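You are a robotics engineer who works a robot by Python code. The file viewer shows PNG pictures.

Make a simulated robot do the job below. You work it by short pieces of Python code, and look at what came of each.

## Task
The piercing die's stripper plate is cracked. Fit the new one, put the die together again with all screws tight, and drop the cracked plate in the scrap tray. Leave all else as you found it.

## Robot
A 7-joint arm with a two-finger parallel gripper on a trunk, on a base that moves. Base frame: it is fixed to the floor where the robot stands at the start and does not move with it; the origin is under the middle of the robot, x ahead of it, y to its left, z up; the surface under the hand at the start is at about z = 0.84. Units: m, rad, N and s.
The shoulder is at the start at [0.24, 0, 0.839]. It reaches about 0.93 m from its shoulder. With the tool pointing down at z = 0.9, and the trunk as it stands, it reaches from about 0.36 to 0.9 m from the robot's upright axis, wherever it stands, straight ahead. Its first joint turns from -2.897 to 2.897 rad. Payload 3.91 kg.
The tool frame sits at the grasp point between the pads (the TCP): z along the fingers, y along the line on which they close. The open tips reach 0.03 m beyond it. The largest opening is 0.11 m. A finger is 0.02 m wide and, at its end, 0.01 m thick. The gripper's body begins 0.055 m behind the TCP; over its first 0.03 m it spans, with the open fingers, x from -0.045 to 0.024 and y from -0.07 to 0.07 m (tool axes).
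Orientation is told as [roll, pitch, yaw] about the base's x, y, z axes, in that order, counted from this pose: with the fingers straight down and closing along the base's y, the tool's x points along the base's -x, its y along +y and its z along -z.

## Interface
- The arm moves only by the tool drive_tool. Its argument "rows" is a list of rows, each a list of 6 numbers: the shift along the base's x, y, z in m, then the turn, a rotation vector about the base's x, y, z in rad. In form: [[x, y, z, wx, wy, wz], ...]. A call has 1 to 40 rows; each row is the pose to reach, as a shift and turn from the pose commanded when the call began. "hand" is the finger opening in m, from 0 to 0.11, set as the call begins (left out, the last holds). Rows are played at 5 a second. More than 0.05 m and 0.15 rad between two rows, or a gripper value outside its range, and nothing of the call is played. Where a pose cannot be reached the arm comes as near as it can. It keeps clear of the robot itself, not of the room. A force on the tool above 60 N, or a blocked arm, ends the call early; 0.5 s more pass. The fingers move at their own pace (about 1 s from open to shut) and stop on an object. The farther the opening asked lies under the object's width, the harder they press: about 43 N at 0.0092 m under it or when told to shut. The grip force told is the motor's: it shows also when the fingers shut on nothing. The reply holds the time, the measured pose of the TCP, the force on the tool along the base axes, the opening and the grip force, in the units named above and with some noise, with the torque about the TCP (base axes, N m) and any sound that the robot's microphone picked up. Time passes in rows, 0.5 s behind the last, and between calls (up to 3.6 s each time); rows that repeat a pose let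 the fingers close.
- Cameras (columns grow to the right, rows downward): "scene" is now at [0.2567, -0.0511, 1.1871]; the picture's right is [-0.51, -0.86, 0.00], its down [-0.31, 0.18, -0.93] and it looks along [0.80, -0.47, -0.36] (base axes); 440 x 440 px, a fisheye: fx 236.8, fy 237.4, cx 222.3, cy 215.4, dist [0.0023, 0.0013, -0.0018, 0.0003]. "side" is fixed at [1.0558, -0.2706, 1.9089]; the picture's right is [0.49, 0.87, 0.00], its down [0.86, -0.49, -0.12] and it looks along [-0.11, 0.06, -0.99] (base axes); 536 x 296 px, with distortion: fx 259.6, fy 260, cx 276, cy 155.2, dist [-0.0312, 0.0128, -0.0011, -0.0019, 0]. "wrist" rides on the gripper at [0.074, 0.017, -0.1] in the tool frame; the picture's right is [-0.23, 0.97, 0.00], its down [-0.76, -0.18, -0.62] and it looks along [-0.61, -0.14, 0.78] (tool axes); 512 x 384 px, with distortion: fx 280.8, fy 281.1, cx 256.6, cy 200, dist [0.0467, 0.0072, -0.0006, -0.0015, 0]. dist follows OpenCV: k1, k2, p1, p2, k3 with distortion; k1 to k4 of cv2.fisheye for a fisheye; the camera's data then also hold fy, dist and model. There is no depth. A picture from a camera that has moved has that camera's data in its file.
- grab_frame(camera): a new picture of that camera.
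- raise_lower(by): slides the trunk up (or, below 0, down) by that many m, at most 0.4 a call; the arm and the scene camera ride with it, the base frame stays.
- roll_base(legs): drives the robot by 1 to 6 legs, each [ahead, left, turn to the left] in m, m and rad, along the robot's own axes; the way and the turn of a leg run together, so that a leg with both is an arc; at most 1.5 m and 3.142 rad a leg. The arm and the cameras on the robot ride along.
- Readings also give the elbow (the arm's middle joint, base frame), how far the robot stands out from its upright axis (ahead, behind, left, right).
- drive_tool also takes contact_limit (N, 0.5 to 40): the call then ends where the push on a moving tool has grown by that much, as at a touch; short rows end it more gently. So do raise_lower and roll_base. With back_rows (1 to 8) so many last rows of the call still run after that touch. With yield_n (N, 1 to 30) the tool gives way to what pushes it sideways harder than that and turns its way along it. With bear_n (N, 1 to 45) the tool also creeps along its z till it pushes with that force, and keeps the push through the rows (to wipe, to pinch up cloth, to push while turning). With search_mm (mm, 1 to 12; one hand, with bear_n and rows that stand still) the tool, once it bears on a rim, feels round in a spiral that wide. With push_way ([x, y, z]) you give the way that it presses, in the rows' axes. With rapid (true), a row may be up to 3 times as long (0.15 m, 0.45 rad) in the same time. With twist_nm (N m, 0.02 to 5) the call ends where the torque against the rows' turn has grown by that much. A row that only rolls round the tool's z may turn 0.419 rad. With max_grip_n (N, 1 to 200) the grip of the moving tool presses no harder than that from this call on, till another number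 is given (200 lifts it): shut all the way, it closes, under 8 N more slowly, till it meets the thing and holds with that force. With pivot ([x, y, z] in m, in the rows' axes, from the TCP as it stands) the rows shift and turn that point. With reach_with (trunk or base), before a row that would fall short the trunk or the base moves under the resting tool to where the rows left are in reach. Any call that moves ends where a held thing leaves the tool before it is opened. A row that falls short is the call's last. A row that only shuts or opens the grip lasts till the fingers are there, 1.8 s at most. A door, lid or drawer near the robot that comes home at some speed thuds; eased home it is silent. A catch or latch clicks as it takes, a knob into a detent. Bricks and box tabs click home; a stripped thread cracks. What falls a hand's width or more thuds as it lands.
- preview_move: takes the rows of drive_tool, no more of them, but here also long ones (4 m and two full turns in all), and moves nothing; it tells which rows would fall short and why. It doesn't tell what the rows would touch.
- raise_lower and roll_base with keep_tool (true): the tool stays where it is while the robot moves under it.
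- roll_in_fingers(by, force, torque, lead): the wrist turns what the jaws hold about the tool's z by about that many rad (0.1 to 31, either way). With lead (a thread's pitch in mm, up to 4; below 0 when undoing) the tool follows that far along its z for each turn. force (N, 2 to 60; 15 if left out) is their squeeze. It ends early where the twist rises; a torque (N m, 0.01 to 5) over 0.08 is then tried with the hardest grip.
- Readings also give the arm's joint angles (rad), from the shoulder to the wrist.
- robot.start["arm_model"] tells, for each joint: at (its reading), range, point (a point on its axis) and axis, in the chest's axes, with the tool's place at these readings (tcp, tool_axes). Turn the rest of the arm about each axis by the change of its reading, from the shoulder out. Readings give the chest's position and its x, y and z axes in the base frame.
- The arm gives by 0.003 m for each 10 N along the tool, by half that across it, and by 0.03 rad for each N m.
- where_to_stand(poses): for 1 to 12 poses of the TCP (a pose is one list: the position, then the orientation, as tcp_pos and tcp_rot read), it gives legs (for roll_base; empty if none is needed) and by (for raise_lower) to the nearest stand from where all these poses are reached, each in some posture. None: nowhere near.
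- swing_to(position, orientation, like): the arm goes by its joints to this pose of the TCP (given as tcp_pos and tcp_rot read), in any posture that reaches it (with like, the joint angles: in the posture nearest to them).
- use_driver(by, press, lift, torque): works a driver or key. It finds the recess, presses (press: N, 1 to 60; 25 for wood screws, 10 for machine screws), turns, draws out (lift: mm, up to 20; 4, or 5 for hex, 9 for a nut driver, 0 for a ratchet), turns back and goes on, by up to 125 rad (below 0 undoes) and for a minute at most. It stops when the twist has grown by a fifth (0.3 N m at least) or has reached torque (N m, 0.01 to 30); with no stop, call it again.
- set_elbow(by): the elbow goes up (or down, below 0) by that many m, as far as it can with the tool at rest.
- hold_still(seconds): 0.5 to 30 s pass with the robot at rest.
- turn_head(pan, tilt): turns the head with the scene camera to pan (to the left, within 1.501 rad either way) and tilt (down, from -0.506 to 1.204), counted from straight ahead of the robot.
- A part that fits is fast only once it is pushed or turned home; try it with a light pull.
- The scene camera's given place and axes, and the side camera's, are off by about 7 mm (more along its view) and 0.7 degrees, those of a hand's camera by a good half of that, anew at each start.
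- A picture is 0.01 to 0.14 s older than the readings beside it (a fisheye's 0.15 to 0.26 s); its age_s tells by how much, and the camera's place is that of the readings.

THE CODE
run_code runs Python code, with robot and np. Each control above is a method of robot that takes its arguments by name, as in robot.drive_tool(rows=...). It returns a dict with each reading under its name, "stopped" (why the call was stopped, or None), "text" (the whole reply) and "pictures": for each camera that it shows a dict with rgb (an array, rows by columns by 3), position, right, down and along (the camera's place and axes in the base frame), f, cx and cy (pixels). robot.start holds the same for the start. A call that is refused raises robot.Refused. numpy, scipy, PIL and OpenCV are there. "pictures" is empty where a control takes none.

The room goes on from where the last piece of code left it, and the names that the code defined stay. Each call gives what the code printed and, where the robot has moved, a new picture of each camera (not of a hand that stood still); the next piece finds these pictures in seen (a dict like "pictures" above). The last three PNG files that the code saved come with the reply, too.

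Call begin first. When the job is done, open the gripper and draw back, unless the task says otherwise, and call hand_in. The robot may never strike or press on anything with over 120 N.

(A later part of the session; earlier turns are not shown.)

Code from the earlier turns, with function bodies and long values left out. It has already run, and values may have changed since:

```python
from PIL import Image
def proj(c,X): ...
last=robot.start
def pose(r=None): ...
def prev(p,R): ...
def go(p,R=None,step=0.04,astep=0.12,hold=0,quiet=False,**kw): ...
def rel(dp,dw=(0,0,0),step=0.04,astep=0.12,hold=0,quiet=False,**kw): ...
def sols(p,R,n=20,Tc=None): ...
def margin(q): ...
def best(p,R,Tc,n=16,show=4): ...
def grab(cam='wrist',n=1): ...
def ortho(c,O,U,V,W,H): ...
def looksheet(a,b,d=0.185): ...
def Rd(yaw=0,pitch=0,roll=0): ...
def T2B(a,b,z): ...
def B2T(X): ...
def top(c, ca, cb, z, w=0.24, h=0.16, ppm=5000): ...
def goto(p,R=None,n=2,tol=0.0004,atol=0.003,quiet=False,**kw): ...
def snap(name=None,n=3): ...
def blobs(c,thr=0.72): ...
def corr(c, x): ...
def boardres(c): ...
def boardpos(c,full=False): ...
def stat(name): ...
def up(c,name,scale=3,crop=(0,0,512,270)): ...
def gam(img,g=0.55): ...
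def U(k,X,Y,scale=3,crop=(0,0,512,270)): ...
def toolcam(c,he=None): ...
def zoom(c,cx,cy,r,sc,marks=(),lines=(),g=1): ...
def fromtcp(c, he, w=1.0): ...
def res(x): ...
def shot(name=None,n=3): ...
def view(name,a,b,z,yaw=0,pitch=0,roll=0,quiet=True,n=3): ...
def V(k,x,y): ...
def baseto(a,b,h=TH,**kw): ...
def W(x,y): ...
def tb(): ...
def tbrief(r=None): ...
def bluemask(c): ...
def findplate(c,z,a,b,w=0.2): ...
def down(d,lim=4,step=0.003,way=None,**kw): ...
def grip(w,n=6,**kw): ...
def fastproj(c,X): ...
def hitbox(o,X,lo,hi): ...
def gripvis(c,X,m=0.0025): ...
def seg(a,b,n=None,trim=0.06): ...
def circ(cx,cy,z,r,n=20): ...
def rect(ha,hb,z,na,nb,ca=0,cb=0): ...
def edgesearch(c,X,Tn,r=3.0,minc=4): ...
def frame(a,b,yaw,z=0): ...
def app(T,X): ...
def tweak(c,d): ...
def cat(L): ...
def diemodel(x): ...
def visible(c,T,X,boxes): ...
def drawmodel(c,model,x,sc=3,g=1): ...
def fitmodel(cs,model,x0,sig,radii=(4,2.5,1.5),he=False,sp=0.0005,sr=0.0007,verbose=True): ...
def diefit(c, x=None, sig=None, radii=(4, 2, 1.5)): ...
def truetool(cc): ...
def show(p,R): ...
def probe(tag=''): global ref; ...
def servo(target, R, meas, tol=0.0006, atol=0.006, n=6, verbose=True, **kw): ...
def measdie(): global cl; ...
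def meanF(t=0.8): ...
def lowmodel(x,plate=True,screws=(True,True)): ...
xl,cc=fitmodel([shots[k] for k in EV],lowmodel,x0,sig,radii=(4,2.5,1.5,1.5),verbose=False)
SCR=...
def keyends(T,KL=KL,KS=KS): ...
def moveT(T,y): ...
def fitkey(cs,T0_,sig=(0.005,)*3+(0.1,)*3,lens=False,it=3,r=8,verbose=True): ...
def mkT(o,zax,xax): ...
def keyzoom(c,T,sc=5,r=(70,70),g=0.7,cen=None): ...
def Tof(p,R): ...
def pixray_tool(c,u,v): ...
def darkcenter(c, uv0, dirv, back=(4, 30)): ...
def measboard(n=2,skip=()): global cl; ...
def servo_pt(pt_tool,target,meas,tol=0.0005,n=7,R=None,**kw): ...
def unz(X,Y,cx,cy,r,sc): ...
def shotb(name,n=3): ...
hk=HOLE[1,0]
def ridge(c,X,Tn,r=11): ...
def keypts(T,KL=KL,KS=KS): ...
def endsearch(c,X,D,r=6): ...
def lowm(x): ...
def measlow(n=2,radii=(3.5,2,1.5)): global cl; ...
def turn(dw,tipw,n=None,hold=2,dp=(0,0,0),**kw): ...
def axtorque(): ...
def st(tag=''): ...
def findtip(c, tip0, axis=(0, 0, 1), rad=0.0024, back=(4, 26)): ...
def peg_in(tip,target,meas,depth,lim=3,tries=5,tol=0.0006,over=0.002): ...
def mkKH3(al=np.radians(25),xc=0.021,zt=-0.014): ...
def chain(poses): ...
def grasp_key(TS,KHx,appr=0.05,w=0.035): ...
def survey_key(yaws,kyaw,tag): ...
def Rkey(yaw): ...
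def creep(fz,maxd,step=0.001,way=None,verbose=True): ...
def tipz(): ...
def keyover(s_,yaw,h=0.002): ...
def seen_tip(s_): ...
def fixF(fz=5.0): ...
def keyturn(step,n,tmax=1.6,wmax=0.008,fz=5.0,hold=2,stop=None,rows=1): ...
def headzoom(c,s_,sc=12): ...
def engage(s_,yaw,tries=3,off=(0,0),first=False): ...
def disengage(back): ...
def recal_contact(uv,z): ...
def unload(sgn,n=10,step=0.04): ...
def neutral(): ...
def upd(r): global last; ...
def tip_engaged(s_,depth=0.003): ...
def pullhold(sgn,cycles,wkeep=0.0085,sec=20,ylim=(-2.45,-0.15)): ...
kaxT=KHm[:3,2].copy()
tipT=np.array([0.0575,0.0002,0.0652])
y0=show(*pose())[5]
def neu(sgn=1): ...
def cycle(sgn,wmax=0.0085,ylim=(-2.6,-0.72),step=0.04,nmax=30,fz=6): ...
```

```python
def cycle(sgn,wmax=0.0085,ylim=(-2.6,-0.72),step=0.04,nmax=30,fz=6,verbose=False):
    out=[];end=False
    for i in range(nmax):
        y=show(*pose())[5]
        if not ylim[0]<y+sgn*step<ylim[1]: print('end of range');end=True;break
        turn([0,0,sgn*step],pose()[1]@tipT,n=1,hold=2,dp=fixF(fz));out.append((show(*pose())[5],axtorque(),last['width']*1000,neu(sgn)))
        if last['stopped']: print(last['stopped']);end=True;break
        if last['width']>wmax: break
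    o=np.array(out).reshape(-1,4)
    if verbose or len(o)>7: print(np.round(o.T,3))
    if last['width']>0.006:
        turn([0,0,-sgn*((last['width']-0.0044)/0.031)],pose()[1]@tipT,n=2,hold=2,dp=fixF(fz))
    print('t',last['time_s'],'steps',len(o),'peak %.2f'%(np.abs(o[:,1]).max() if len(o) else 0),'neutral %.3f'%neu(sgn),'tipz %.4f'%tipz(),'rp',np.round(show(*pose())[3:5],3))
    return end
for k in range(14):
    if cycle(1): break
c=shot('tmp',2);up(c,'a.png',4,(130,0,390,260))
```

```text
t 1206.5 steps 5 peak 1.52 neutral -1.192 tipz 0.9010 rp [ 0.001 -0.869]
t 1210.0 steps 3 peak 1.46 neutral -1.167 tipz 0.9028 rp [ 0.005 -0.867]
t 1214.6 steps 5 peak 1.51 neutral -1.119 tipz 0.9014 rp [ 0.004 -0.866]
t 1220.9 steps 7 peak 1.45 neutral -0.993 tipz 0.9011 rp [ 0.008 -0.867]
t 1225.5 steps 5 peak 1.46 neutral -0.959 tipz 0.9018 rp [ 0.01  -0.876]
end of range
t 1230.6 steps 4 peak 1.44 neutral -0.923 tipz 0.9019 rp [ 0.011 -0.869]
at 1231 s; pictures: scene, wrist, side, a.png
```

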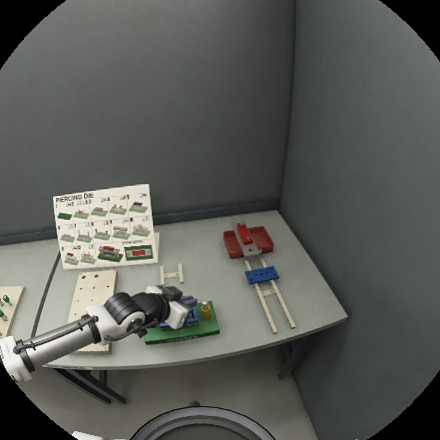

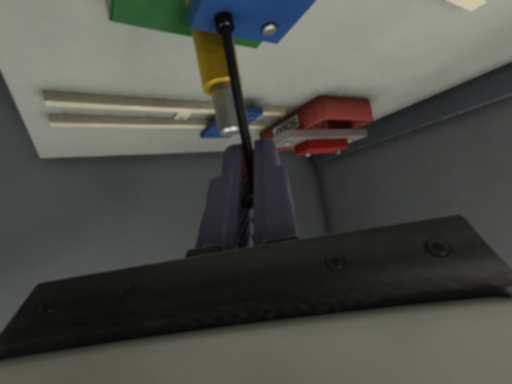

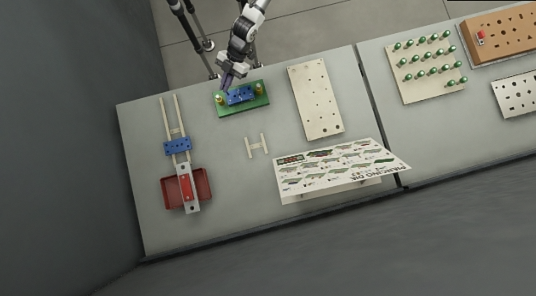

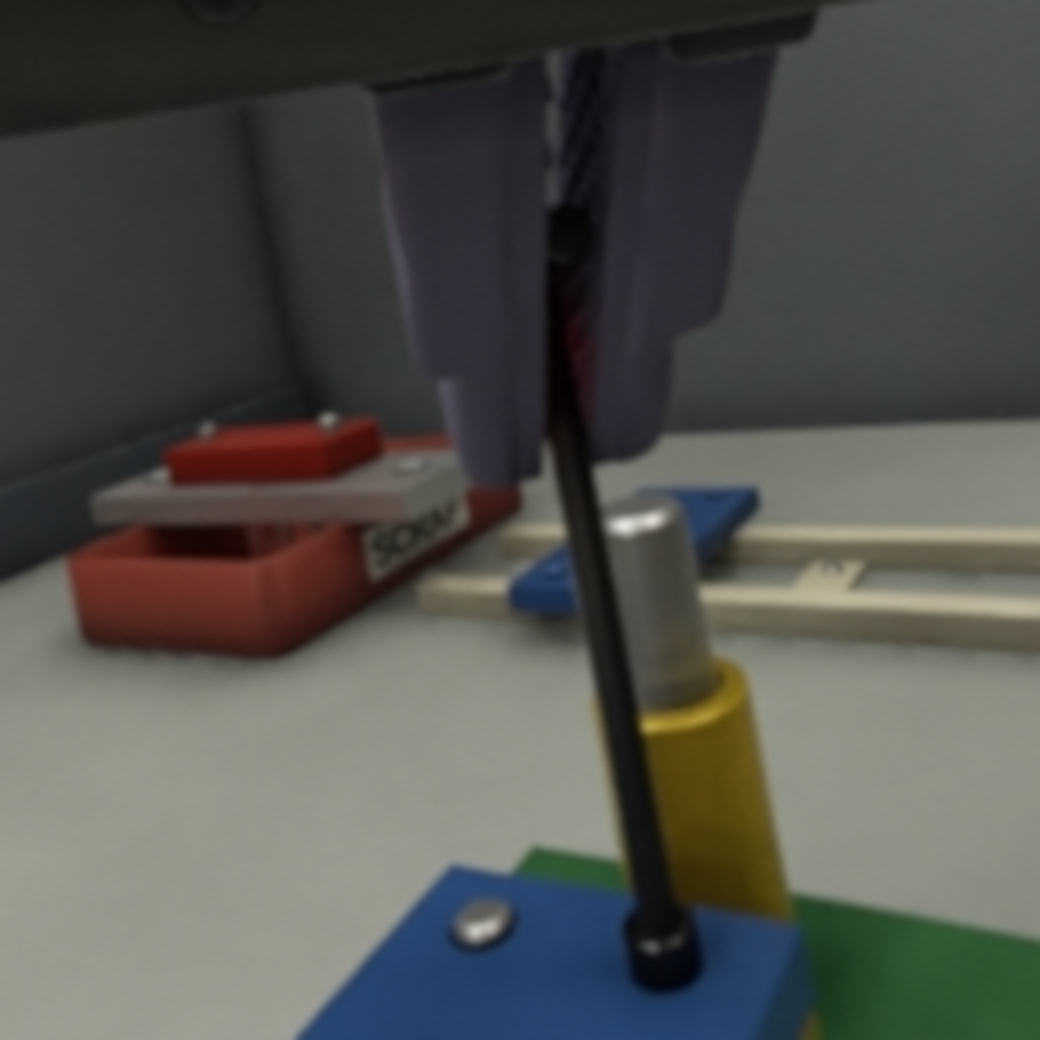

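```python
ENG={}
def relax(n=3,fz=4):
    for i in range(n):
        F=np.array(last.get('mean force',last['contact_force']))
        if np.hypot(*F[:2])<2.0 and i>0: break
        turn([0,0,0],pose()[1]@tipT,n=1,hold=3,dp=fixF(fz))
def restroke(s_,sgn,flats=1):
    edge=neu(sgn);mid=edge-sgn*0.125
    turn([0,0,mid-show(*pose())[5]],pose()[1]@tipT,n=3,hold=3,dp=fixF(5));relax();st('mid')
    p,R=pose();ENG[s_]=p+R@tipT;print('   socket by readings',np.round(B2T(ENG[s_]),4))
    rel([0,0,0.008],step=0.0015,hold=2,quiet=True,contact_limit=14);st('out')
    return engage2(s_,mid-sgn*flats*np.pi/3)
def engage2(s_,yaw):
    dy=yaw-show(*pose())[5]
    if abs(dy)>0.2: turn([0,0,dy],pose()[1]@tipT,n=int(abs(dy)/0.1)+1,hold=1)
    R=Rkey(yaw);tg=ENG[s_].copy();tg[2]=0.904+LIFT.get(s_,0)+0.002
    go(tg+[0,0,0.001]-R@tipT,R,hold=2,quiet=True);goto(tg-R@tipT,R,quiet=True,tol=0.0006,atol=0.008)
    r=upd(robot.drive_tool(rows=[[0]*6]*5,bear_n=7,search_mm=2.5,push_way=[0,0,-1]))
    print([l for l in r['text'].split('\n') if 'went' in l or 'stopped' in l]);st('searched');print('   tipz %.4f'%tipz())
    return tipz()<0.9027+LIFT.get(s_,0)
LIFT={}
ok=restroke('R',1)
c=shot('tmp',2);up(c,'a.png',4,(130,0,390,260))
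if ok:
    for k in range(6):
        if cycle(1,verbose=True): break
```

```text
mid abz [ 0.6726 -0.0832  0.9883] rpy [ 0.01  -0.872 -1.01 ] F [-0.1 -4.6  3.7] T [-0.42 -0.01 -0.04] Tz -0.00 w 0.0041 g 42.7 
   socket by readings [ 0.6802 -0.0937  0.9023]
out abz [ 0.6733 -0.0812  0.996 ] rpy [ 0.019 -0.859 -1.045] F [-0.   0.2  0.3] T [0.01 0.   0.01] Tz 0.01 w 0.0041 g 43.1 
['the tool went since the first touch: [0.0001, -0.001, -0.0002]']
searched abz [ 0.6861 -0.085   0.9878] rpy [-0.005 -0.837 -2.11 ] F [-1.1  2.   6.5] T [ 0.25  0.13 -0.01] Tz 0.01 w 0.0043 g 43.0 
   tipz 0.9014
[[-2.047 -2.008 -1.969 -1.943 -1.909 -1.885 -1.855 -1.809 -1.769 -1.737 -1.691 -1.653 -1.61  -1.572 -1.522 -1.485 -1.451 -1.406 -1.361 -1.324 -1.283 -1.239 -1.207 -1.161 -1.124 -1.082 -1.045 -1.001
  -0.958 -0.918]
 [-0.026 -0.012 -0.017 -0.264 -0.485 -1.068 -1.288 -1.239 -1.004 -1.264 -1.324 -1.292 -1.236 -1.139 -0.937 -0.95  -1.184 -1.114 -1.052 -0.929 -0.813 -0.785 -0.898 -0.891 -0.896 -0.824 -0.678 -0.572
  -0.619 -0.762]
 [ 4.3    4.3    4.3    4.2    4.3    4.8    5.2    5.6    4.8    4.9    5.3    5.6    5.6    4.8    4.6    4.6    4.9    4.9    4.9    4.3    4.2    4.2    4.3    4.3    4.3    4.2    4.2    4.2
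   4.2    4.2  ]
 [-2.048 -2.008 -1.969 -1.955 -1.93  -1.946 -1.938 -1.903 -1.827 -1.81  -1.779 -1.75  -1.704 -1.636 -1.57  -1.534 -1.52  -1.472 -1.424 -1.365 -1.319 -1.274 -1.247 -1.201 -1.164 -1.119 -1.075 -1.026
  -0.986 -0.952]]
t 1283.2 steps 30 peak 1.32 neutral -0.952 tipz 0.9008 rp [-0.002 -0.855]
end of range
[[-0.88  -0.835 -0.801 -0.752]
 [-0.754 -0.771 -0.596 -0.519]
 [ 4.2    4.2    4.2    4.3  ]
 [-0.914 -0.869 -0.827 -0.775]]
t 1286.1 steps 4 peak 0.77 neutral -0.775 tipz 0.9015 rp [ 0.003 -0.846]
at 1286 s; pictures: scene, wrist, side, a.png
```

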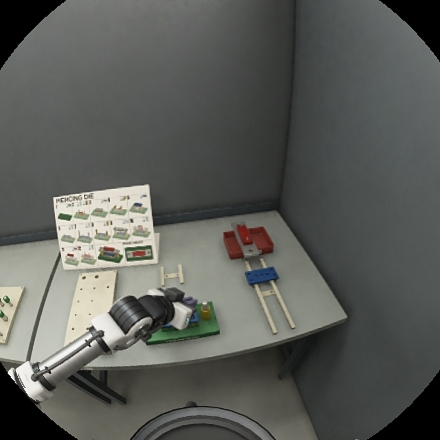

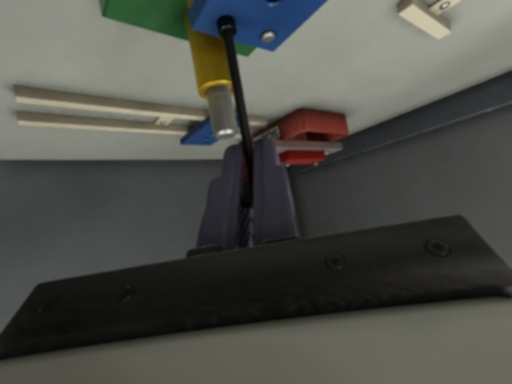

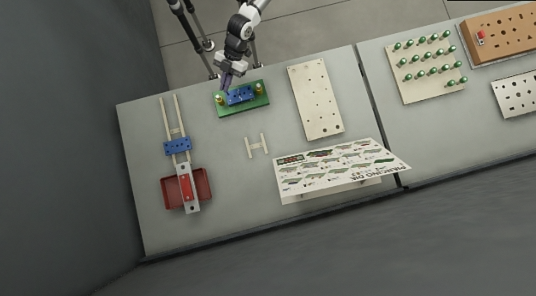

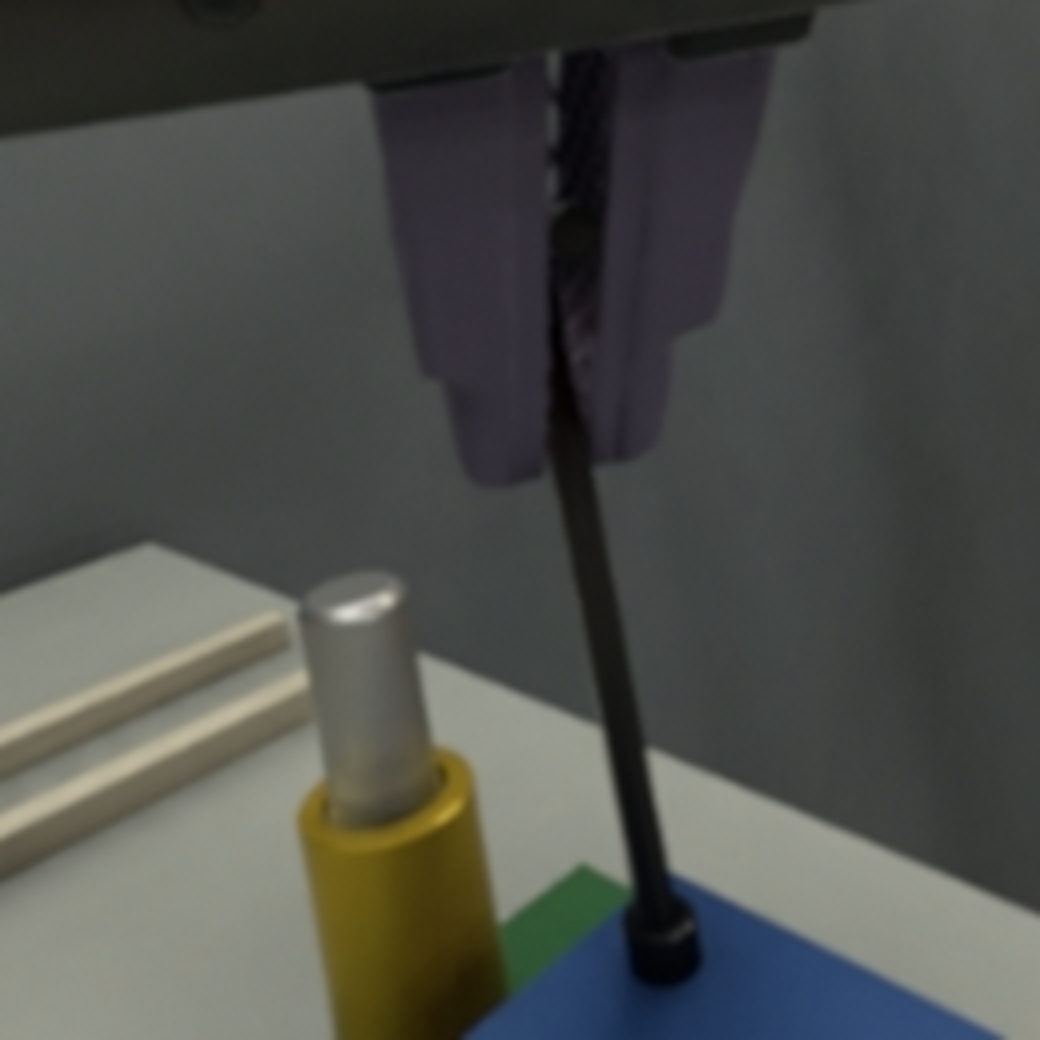

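```python
for s in range(2):
    ok=restroke('R',1)
    if not ok: print('not in');break
    cycle(1,verbose=True,step=0.08)
    if abs(axtorque())<0.05 and s>=0:
        meanF();print('Tz',axtorque())
        if s==1: break
c=shot('tmp',2);up(c,'a.png',4,(130,0,390,260))
```

```text
mid abz [ 0.672  -0.0841  0.9875] rpy [-0.002 -0.853 -0.878] F [-0.6 -2.2  4.8] T [-0.25 -0.03 -0.02] Tz 0.00 w 0.0042 g 42.5 
   socket by readings [ 0.6793 -0.0928  0.9013]
out abz [ 0.6739 -0.0837  0.9933] rpy [ 0.003 -0.844 -0.883] F [-0.1 -0.2  0.2] T [ 0.04  0.03 -0.01] Tz -0.01 w 0.0042 g 42.5 
['the tool went since the first touch: [0.0009, -0.0011, -0.0035]']
searched abz [ 0.6823 -0.0848  0.987 ] rpy [ 0.013 -0.834 -1.968] F [0.3 1.5 6.6] T [ 0.4  -0.21  0.  ] Tz 0.00 w 0.0042 g 43.2 
   tipz 0.9006
end of range
[[-1.887 -1.809 -1.735 -1.654 -1.57  -1.494 -1.411 -1.323 -1.25  -1.166 -1.084 -1.004 -0.927 -0.834 -0.756]
 [-0.007 -0.408 -0.632 -0.626 -0.364 -0.522 -0.456 -0.325 -0.306 -0.317 -0.221 -0.155 -0.21  -0.123  0.01 ]
 [ 4.2    4.2    4.3    4.3    4.2    4.2    4.2    4.2    4.2    4.2    4.2    4.2    4.2    4.2    4.2  ]
 [-1.887 -1.827 -1.763 -1.682 -1.586 -1.517 -1.431 -1.337 -1.263 -1.18  -1.094 -1.011 -0.936 -0.839 -0.756]]
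t 1325.4 steps 15 peak 0.63 neutral -0.756 tipz 0.9013 rp [ 0.014 -0.852]
   abz [ 0.6706 -0.0878  0.9875] mean F [-1.18  1.3   7.43] T [0.07 0.01 0.01] w 0.0042
Tz 0.006540013938671941
mid abz [ 0.6719 -0.0864  0.9868] rpy [ 0.016 -0.853 -0.88 ] F [-0.4  1.2  7.1] T [ 0.04 -0.05 -0.03] Tz -0.04 w 0.0042 g 43.0 
   socket by readings [ 0.6801 -0.0943  0.9006]
out abz [ 0.6725 -0.0855  0.9932] rpy [ 0.013 -0.85  -0.878] F [ 0.2 -0.2 -0.2] T [ 0.   -0.01  0.  ] Tz -0.00 w 0.0042 g 43.2 
['the tool went since the first touch: [0.001, -0.0002, -0.0001]']
searched abz [ 0.6844 -0.0854  0.9869] rpy [-0.005 -0.834 -1.937] F [0.3 1.5 6.6] T [ 0.21  0.08 -0.03] Tz -0.03 w 0.0043 g 43.3 
   tipz 0.9005
end of range
[[-1.844 -1.76  -1.678 -1.6   -1.525 -1.447 -1.368 -1.286 -1.208 -1.131 -1.043 -0.963 -0.88  -0.809 -0.727]
 [ 0.01  -0.029 -0.012  0.009 -0.002  0.014  0.009  0.024 -0.008 -0.001 -0.027  0.004 -0.026  0.033  0.012]
 [ 4.3    4.3    4.3    4.3    4.3    4.3    4.3    4.3    4.3    4.3    4.3    4.3    4.3    4.3    4.3  ]
 [-1.844 -1.761 -1.678 -1.6   -1.525 -1.447 -1.368 -1.287 -1.208 -1.131 -1.044 -0.963 -0.881 -0.81  -0.727]]
t 1365.7 steps 15 peak 0.03 neutral -0.727 tipz 0.9017 rp [ 0.001 -0.843]
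   abz [ 0.6706 -0.0858  0.988 ] mean F [-0.18  1.2   7.17] T [ 0.03 -0.09  0.  ] w 0.0043
Tz -0.008398358590995705
at 1367 s; pictures: scene, wrist, side, a.png
```

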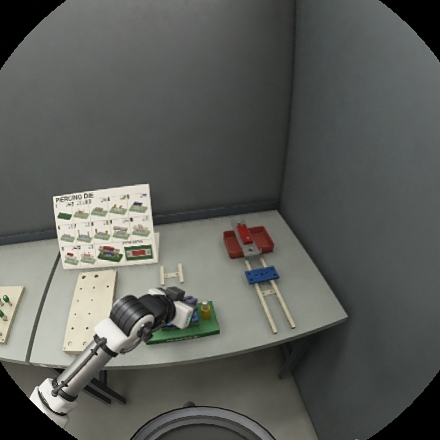

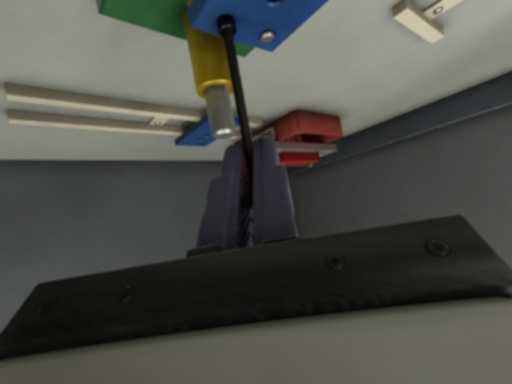

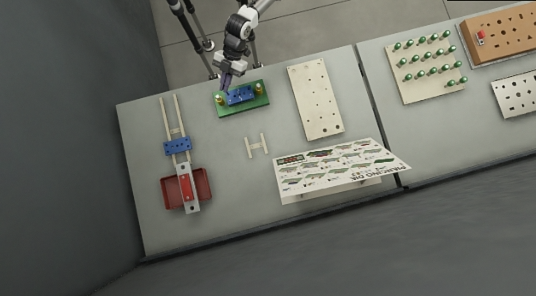

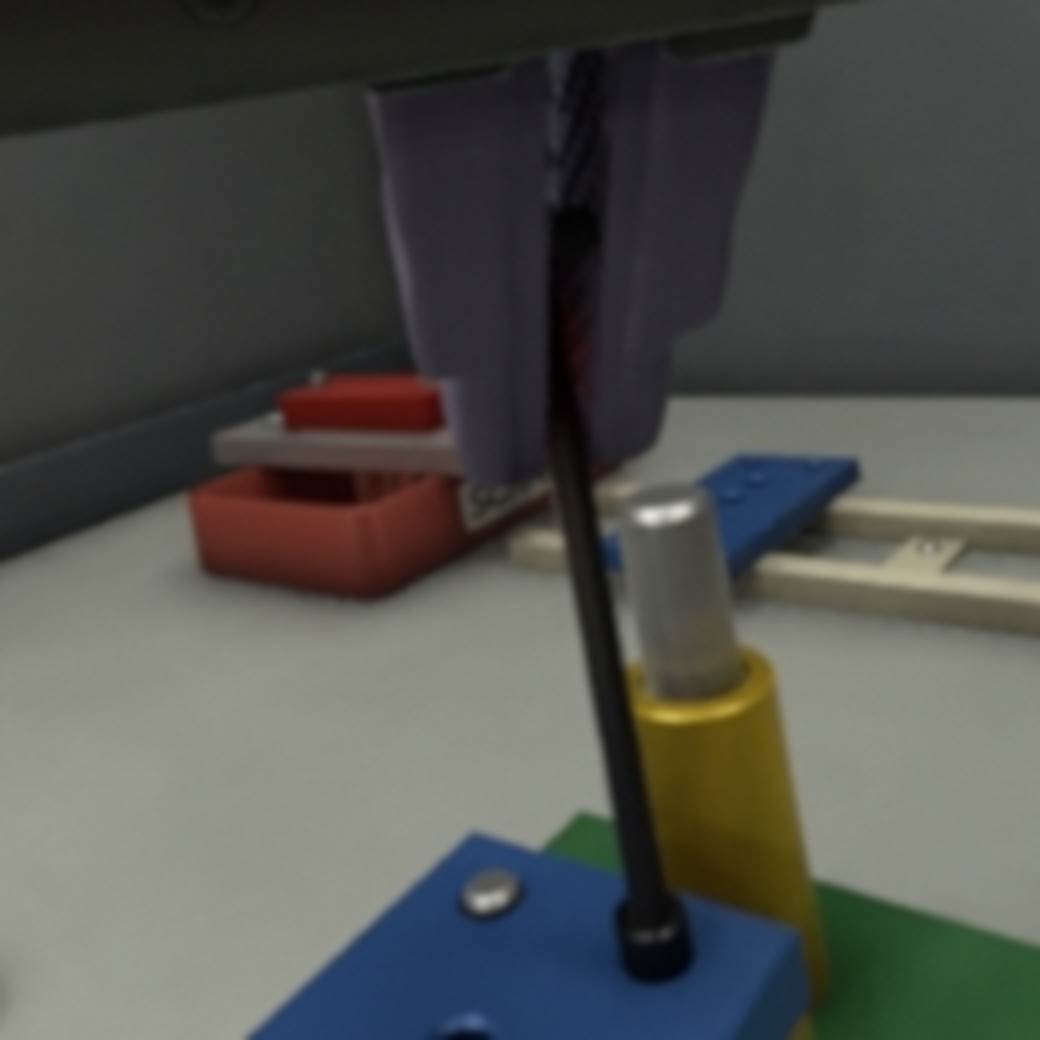

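```python
turn([0,0,-0.12],pose()[1]@tipT,n=3,hold=2,dp=fixF(4));st()
rel([0,0,0.008],step=0.0015,hold=1,quiet=True,contact_limit=14);st('out')
rel([0,0,0.08],step=0.02,quiet=True)
R=Rkey(-1.0);go(T2B(0.80,0.15,1.0)-R@tipT,R,quiet=True)
R=Rkey(0.7);p=T2B(hk[0],hk[1],0.96)-R@tipT;t=prev(p,R);print(t);assert 'every row' in t
go(p,R,quiet=True)
go(T2B(*hk)+[0,0,0.02]-R@tipT,R,step=0.02,hold=1,quiet=True)
goto(T2B(*hk)+[0,0,0.005]-R@tipT,R,contact_limit=5)
p_,R_=measboard(3,skip=(4,));print(cl['nfit'],np.round(B2T(p_+R_@tipT),4),np.round(B2T(pose()[0]+pose()[1]@tipT),4))
print(findtip(cl,tipT,kaxT),proj(toolcam(cl),[tipT]))
up(cl,'a.png',4,(100,0,360,200))
```

```text
abz [ 0.6723 -0.0858  0.9888] rpy [-0.004 -0.839 -0.846] F [-1.1  1.6  4.9] T [0.07 0.05 0.01] Tz 0.01 w 0.0043 g 43.3 
out abz [ 0.6736 -0.0873  0.9949] rpy [-0.007 -0.841 -0.842] F [-0.8  0.6 -1. ] T [-0.02 -0.    0.02] Tz 0.02 w 0.0043 g 42.9 
every row is in reach
t 1379.7 abz [0.7971 0.2443 0.9565] rpy [-0.005 -0.842  0.704] F [-0.6  1.  -0.6] T [ 0.    0.02 -0.03] w 0.0043 g 43.4 stop None
    mean force: [-0.29, 0.11, -0.19]
5 [0.805  0.2509 0.8698] [0.8051 0.2509 0.8702]
(array([ 0.0578, -0.0002,  0.0649]), array([225.4107,  23.7181]), np.float64(9.71967356838286)) [[226.4006  24.0223]]
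at 1380 s; pictures: scene, wrist, side, a.png
```

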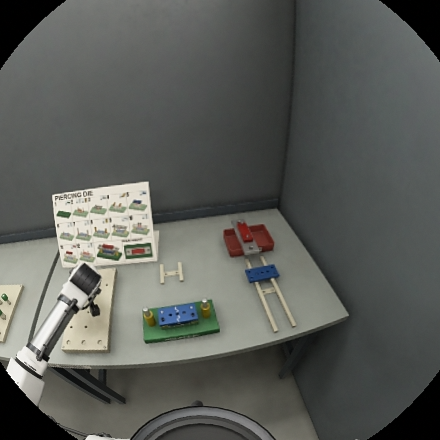

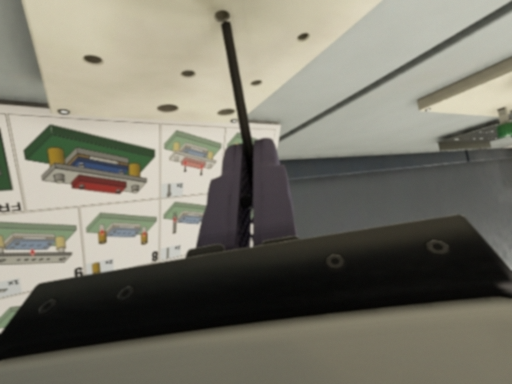

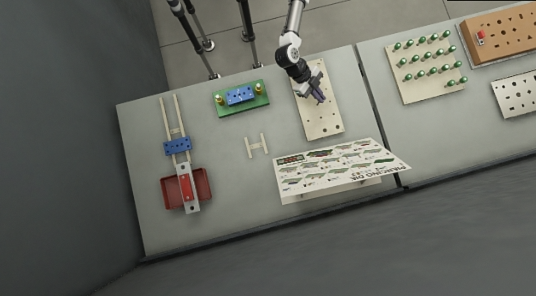

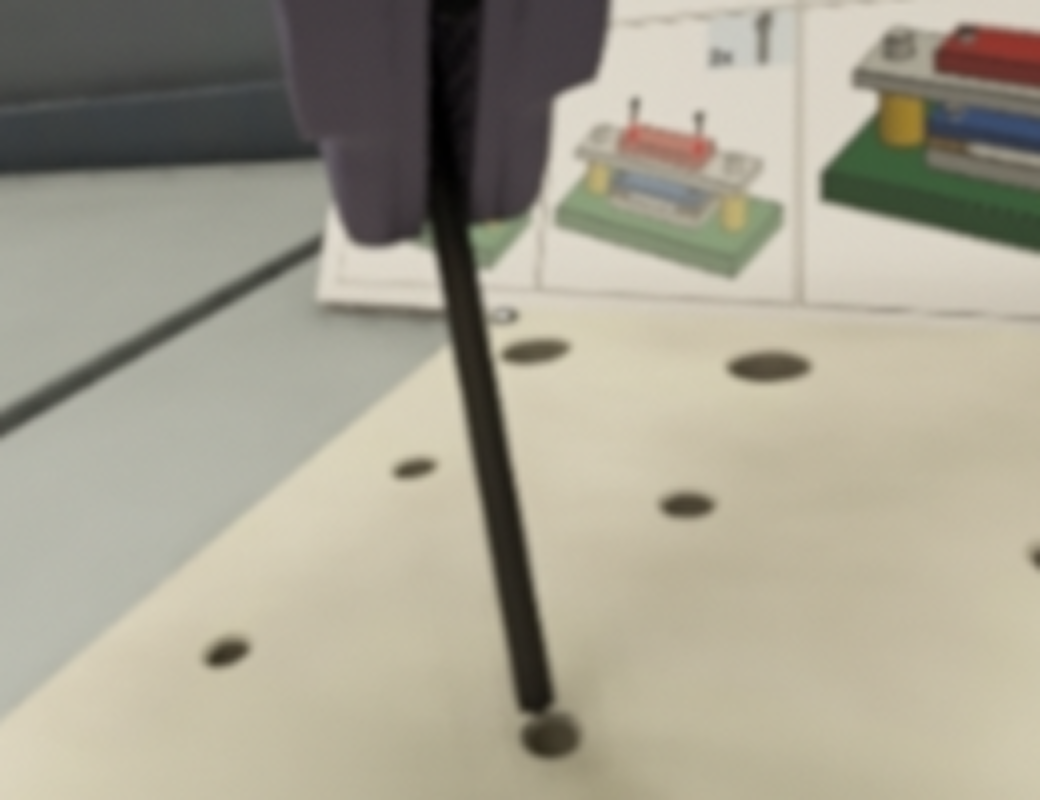

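```python
tipT=np.array([0.0576,-0.0001,0.0651])
d=peg_in(tipT,T2B(*hk),lambda:measboard(2,skip=(4,)),0.011,lim=3.5)
st();c=shot('tmp',2);up(c,'a.png',4,(100,0,360,200))
if d and d>0.008:
    grip(0.010,5);grip(0.035,4)
    c=shot('tmp',2);up(c,'b.png',4,(100,0,360,260))
    rel(-pose()[1][:,2]*0.06,step=0.012,hold=1,contact_limit=5)
```

```text
point err mm [ 1.02 -1.33 -2.89]
   point err mm [-0.1   0.4  -0.38]
  try 0 depth 1.7 [-1.6  0.2 -0.4] False
t 1385.0 abz [0.7984 0.2434 0.9405] rpy [ 0.001 -0.841  0.702] F [-1.8 -0.1  0.6] T [ 0.03  0.1  -0.05] w 0.0043 g 43.0 stop stopped in row 11: the force on the tool changed by as much as was asked; the commanded pose now lies on the row's line, as far along as the tool got
  depth 10.7 True
 abz [0.7984 0.2434 0.9405] rpy [ 0.001 -0.841  0.702] F [-1.8 -0.1  0.6] T [ 0.03  0.1  -0.05] Tz -0.06 w 0.0043 g 43.0 stopped in row 11: the force on the tool changed by as much as was asked; the commanded pose now lies on the row's line, as far along as the tool got
t 1386.6 abz [0.7991 0.2417 0.9412] rpy [ 0.001 -0.841  0.702] F [-0.3  0.  -0.1] T [-0.03 -0.01 -0.01] w 0.0109 g 0.0 stop None
    mean force: [-0.3, 0.24, -0.05]
t 1388.2 abz [0.7991 0.2417 0.9413] rpy [ 0.001 -0.841  0.702] F [-0.2 -0.1  0. ] T [-0.01 -0.01 -0.01] w 0.0355 g 0.1 stop None
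    mean force: [-0.25, 0.14, 0.09]
t 1391.2 abz [0.7654 0.2136 0.9809] rpy [ 0.001 -0.841  0.702] F [ 1.  -0.8  0.5] T [0.05 0.01 0.03] w 0.0355 g 0.0 stop None
at 1391 s; pictures: scene, wrist, side, a.png, b.png
```

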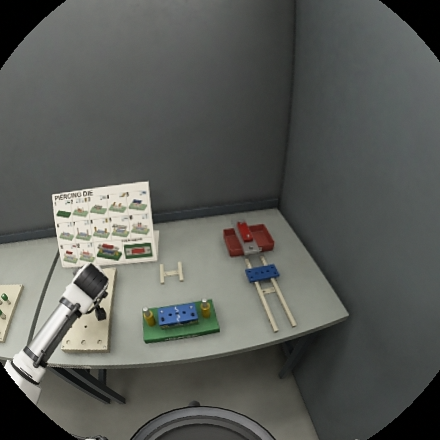

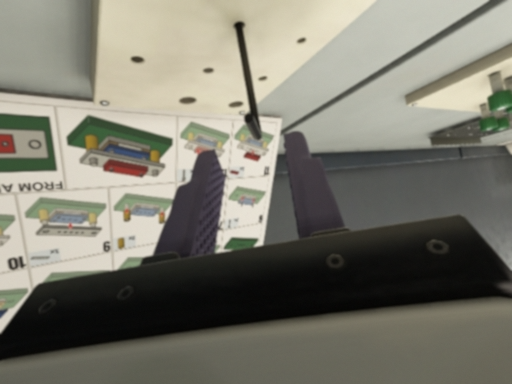

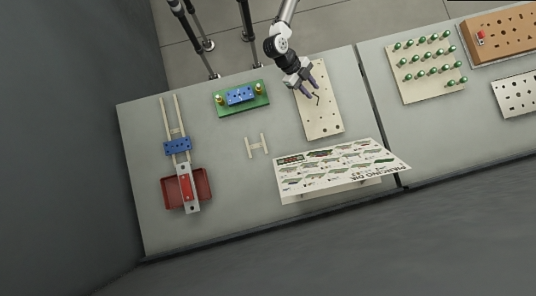

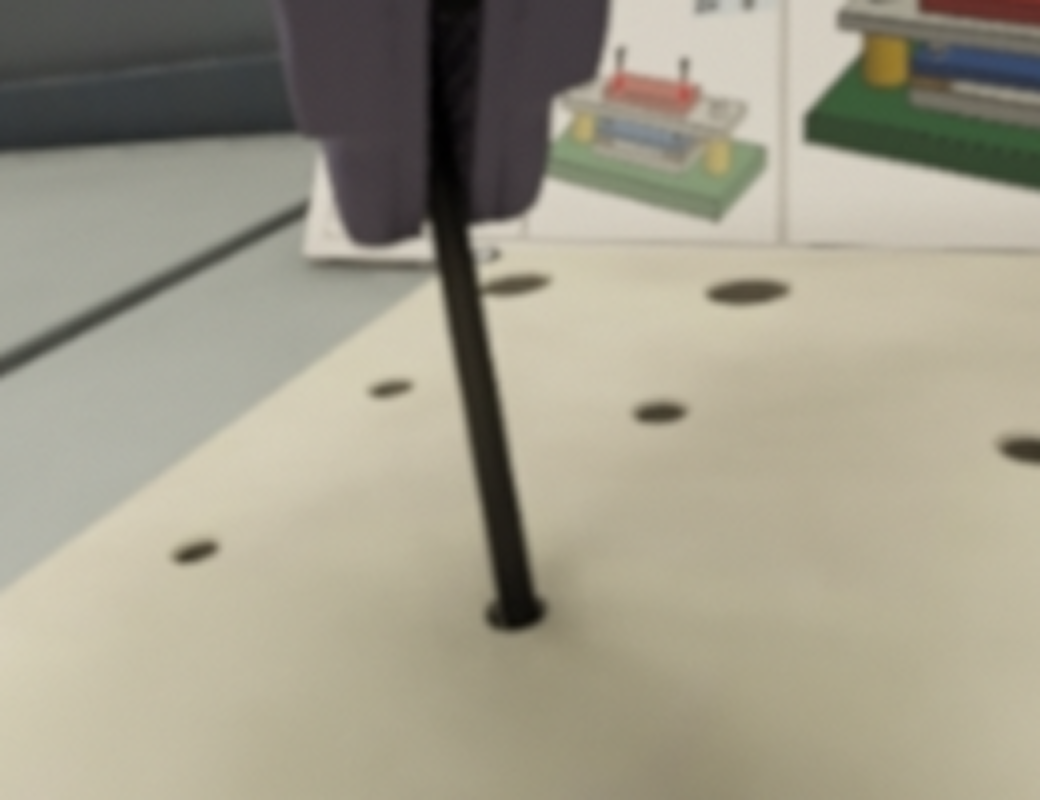

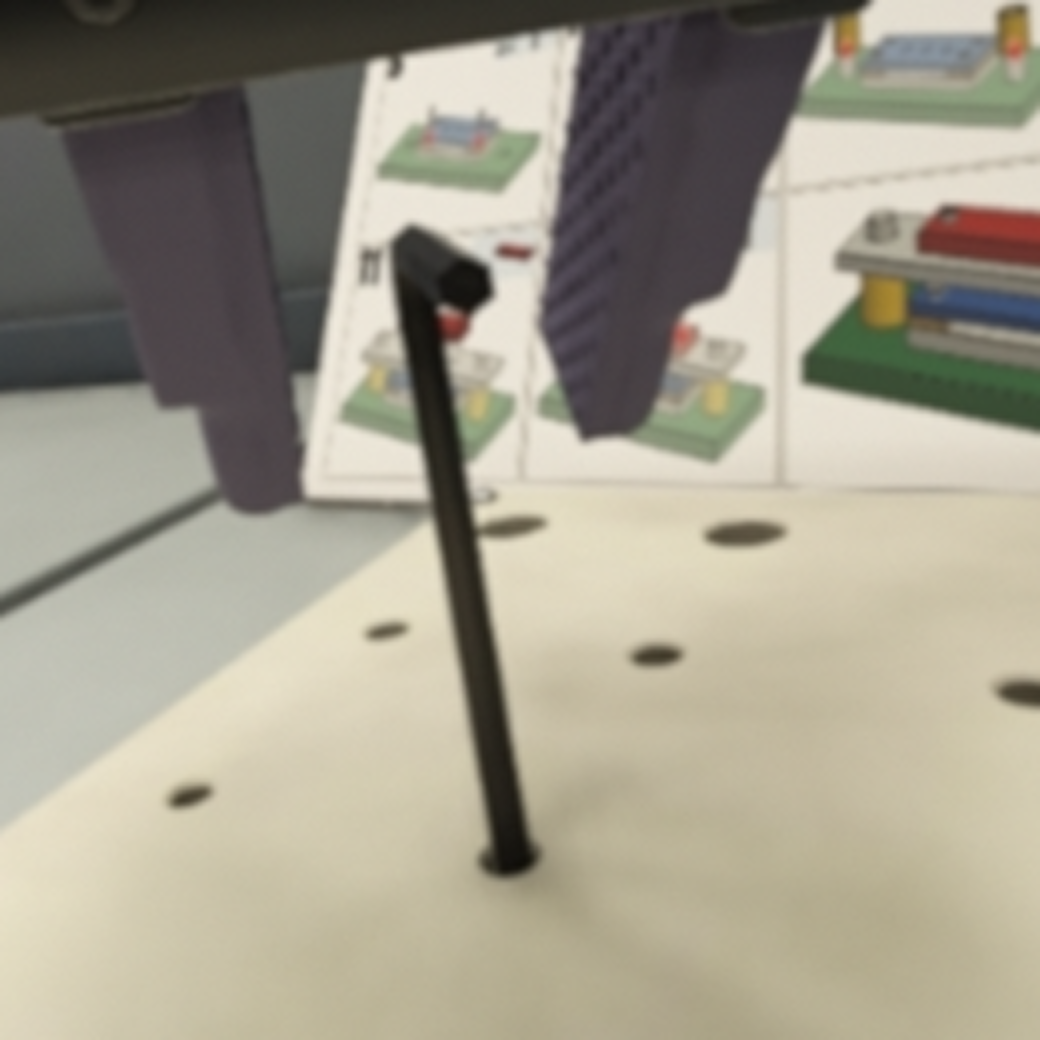

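```python
rel([0,0,0.05],quiet=True)
R=Rd(0);p=T2B(SCR['L'][0],SCR['L'][1],1.02);t=prev(p,R);print(t);assert 'every row' in t
go(p,R,hand=0.018,quiet=True)
go(T2B(SCR['L'][0],SCR['L'][1],0.95),R,step=0.015,hold=3,contact_limit=5)
servo(T2B(SCR['L'][0],SCR['L'][1],0.94),R,measlow,tol=0.0005,n=5)
Image.fromarray(drawmodel(cl,lowm,xl,3)).save('a.png')
print(last['text'])
```

```text
every row is in reach
t 1398.2 abz [ 0.6769 -0.0079  0.9481] rpy [-0.001 -0.004  0.006] F [-0.6  0.3  0.1] T [-0.01 -0.    0.04] w 0.0185 g 0.0 stop None
    mean force: [0.11, -0.08, -0.19]
   servo err mm [ 1.32  0.24 -7.56] mrad [ 1.6  4.4 -4.8]
   servo err mm [ 0.23 -1.9  -1.07] mrad [ 2.   3.5 -6.2]
   servo err mm [-0.32  0.2  -1.22] mrad [2.2 2.9 3.4]
   servo err mm [-0.92  1.2   0.96] mrad [2.5 2.7 3.8]
   servo err mm [ 0.76 -1.41 -1.31] mrad [2.  3.1 2.9]
   servo err mm [-1.16  0.79  1.33] mrad [2.2 3.1 4. ]
time_s: 1402.7
tcp_pos: [0.6566, -0.1767, 0.9394]
tcp_rot: [-0.002, -0.003, -0.254]
contact_force: [0.3, 1.0, 0.6]
mean force: [-0.03, 0.09, -0.22]
torque: [-0.03, -0.01, 0.0]
width: 0.0185
grip_force: 0.1
joint angles: [-1.278, 1.396, 1.508, 2.189, -1.463, -1.719, -0.897]
elbow: [0.4787, 0.1335, 1.0955]
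joints allow a turn about the tool's z of: [3.84, -2.094]
trunk travel left (down, up): [-0.669, 0.013]
robot x, y, heading: [0.034, -0.0858, -0.259]
stands out: [0.677, 0.34, 0.403, 0.34]
chest position: [0.1675, -0.1239, 1.1543]
chest axes: [[0.9677, -0.2522, 0.0], [0.2522, 0.9677, 0.0], [0.0, 0.0, 1.0]]
head pan, tilt: [-0.201, 0.602]
at 1403 s; pictures: scene, wrist, side, a.png
```

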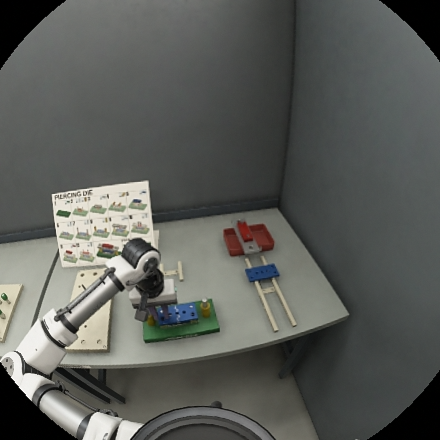

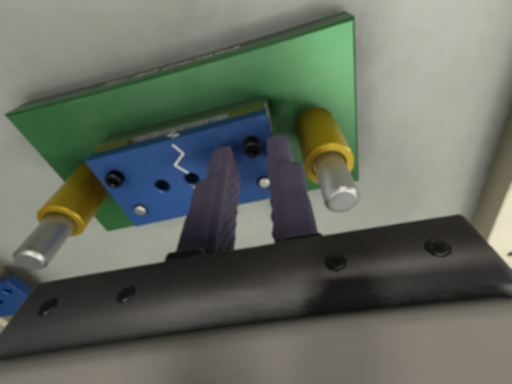

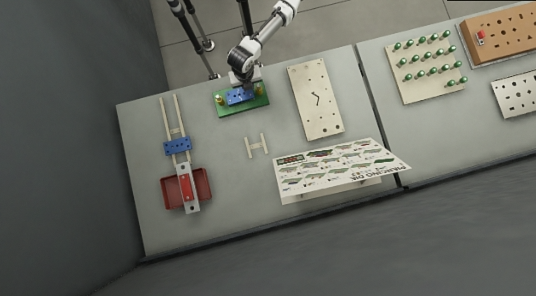

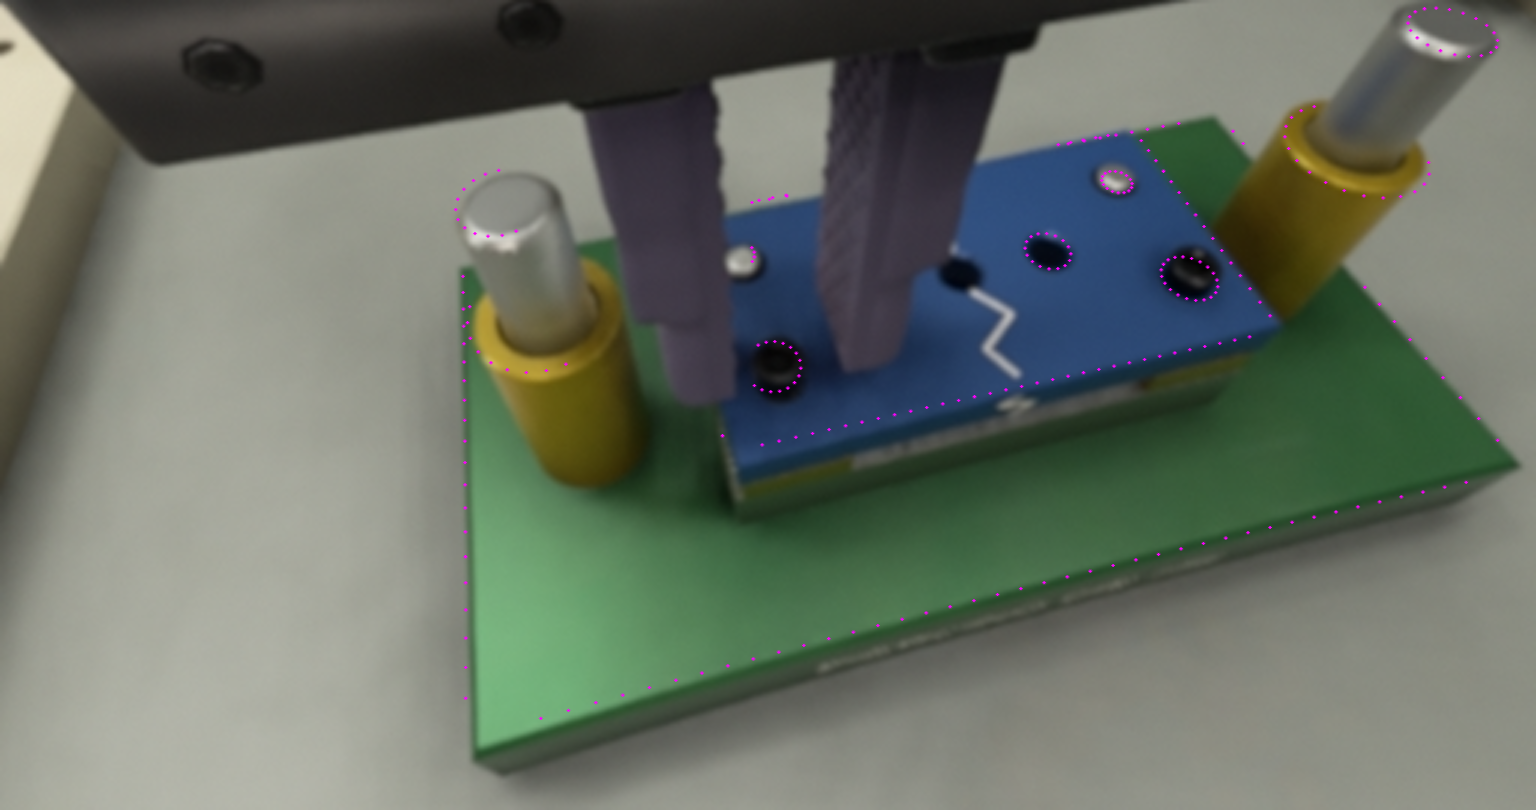

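```python
rel([0,0,-0.005],step=0.002,hold=2,quiet=True,contact_limit=5)
creep(1.5,0.008,step=0.0008)
st();p_,R_=measlow(3);print('seen',np.round(show(p_,R_),4))
zt=pose()[0][2]
rel([0,0,0.001],hold=3,quiet=True);st()
grip(0.0,8,max_grip_n=12);st();p_,R_=measlow(3);print('seen',np.round(show(p_,R_),4))
up(cl,'a.png',5,(170,80,340,220))
```

```text
[ 0.6791 -0.0079  0.933 ] [0.2 0.  0.3]
    [ 0.6795 -0.0085  0.9328] [-0.  -0.1  0.3]
    [ 0.6786 -0.0075  0.9325] [0.3 0.2 0.1]
    [ 0.6786 -0.0075  0.9326] [0.2 0.  0. ]
    [ 0.6787 -0.0076  0.9297] [-0.1 -0.3 -0.1]
    [ 0.6794 -0.0082  0.9297] [-0.2  0.2  0.1]
    [ 0.6794 -0.0082  0.9297] [-0.3  0.2  0. ]
    [ 0.6801 -0.0089  0.9274] [0.1 0.2 2.1]
 abz [ 0.6801 -0.0089  0.9274] rpy [-0.002 -0.003 -0.003] F [0.1 0.2 2.1] T [0.04 0.03 0.05] Tz 0.06 w 0.0185 g 0.0 
seen [ 0.6796 -0.0095  0.9284 -0.0023 -0.0029 -0.0038]
 abz [ 0.68   -0.0088  0.9275] rpy [-0.002 -0.003 -0.003] F [0.1 0.1 0.4] T [ 0.03  0.01 -0.01] Tz -0.00 w 0.0185 g 0.0 
t 1416.4 abz [ 0.6796 -0.0094  0.929 ] rpy [ 0.002 -0.004 -0.001] F [-0.4  4.2  0.7] T [ 0.04 -0.01 -0.03] w 0.009 g 24.1 stop None
    mean force: [0.69, 1.94, -0.05]
 abz [ 0.6796 -0.0094  0.929 ] rpy [ 0.002 -0.004 -0.001] F [ 0.2  2.1 -0. ] T [ 0.04 -0.01 -0.03] Tz 0.09 w 0.009 g 24.1 
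seen [ 0.6795 -0.0088  0.9284  0.002  -0.0042 -0.0016]
at 1416 s; pictures: scene, wrist, side, a.png
```

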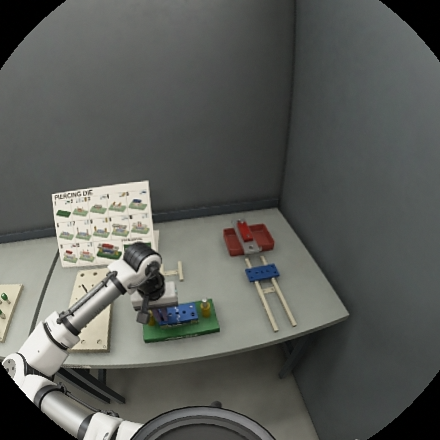

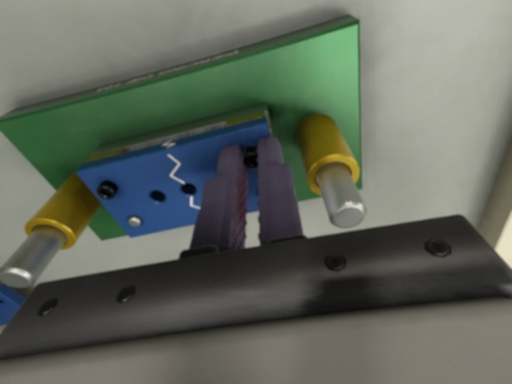

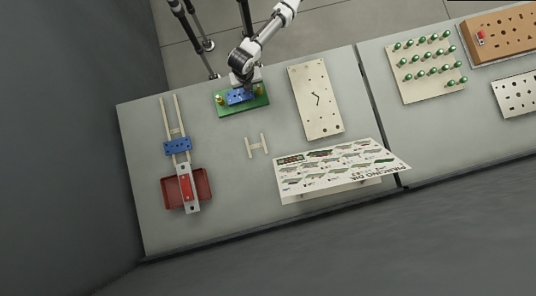

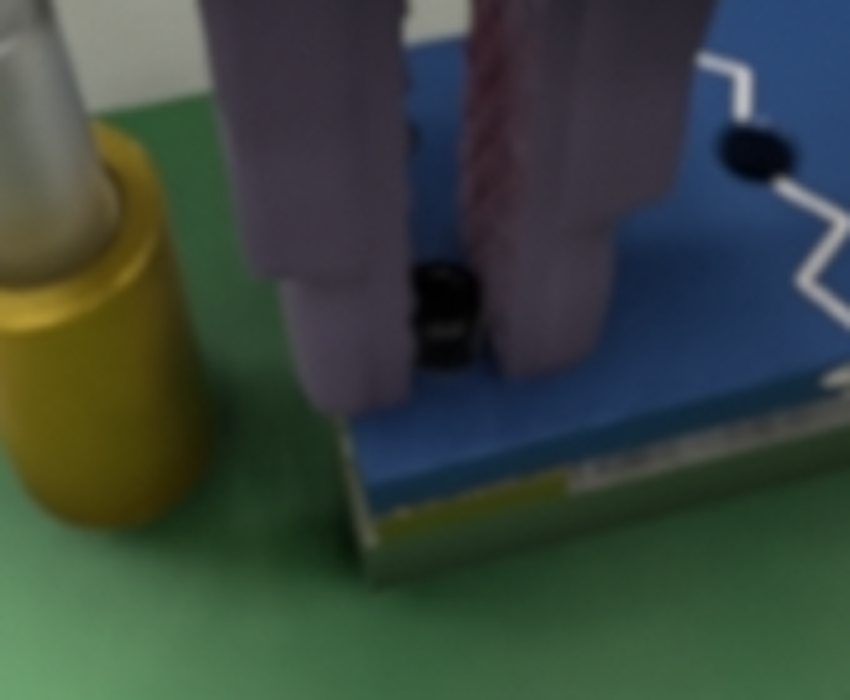

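```python
rel(T2B(-0.0004,0.0004,0.0003),hold=3,quiet=True);st()
z0=pose()[0][2]
r=upd(robot.roll_in_fingers(by=-6.3,lead=-0.8,force=15));print(r['text']);st()
p_,R_=measlow(3);print('seen',np.round(show(p_,R_),4))
up(cl,'a.png',5,(170,80,340,220))
```

```text
abz [ 0.6795 -0.0093  0.929 ] rpy [ 0.002 -0.006 -0.001] F [2.9 2.4 0.2] T [ 0.05 -0.02 -0.01] Tz 0.13 w 0.009 g 24.6 
time_s: 1446.8
tcp_pos: [0.6561, -0.1755, 0.9309]
tcp_rot: [-0.002, -0.005, -0.232]
contact_force: [0.2, 0.2, -0.1]
mean force: [0.18, 0.22, 0.05]
torque: [-0.02, 0.07, 0.0]
width: 0.0158
grip_force: 0.1
joint angles: [-1.258, 1.152, 1.396, 2.196, -1.312, -1.943, -0.873]
elbow: [0.4728, 0.1102, 1.0096]
trunk travel left (down, up): [-0.668, 0.015]
robot x, y, heading: [0.034, -0.0858, -0.259]
stands out: [0.675, 0.34, 0.383, 0.34]
chest position: [0.167, -0.1247, 1.1524]
chest axes: [[0.9677, -0.2522, 0.0], [0.2522, 0.9677, 0.0], [0.0, 0.0, 1.0]]
head pan, tilt: [-0.201, 0.602]
fingers rolled: -6.301
strokes: 4
 abz [ 0.6791 -0.0068  0.9309] rpy [-0.002 -0.005  0.019] F [0.1 0.3 0. ] T [-0.04  0.06  0.  ] Tz 0.01 w 0.0158 g 0.1 
seen [ 0.6779 -0.0078  0.9304 -0.0017 -0.0047  0.0182]
at 1447 s; pictures: scene, wrist, side, a.png
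```

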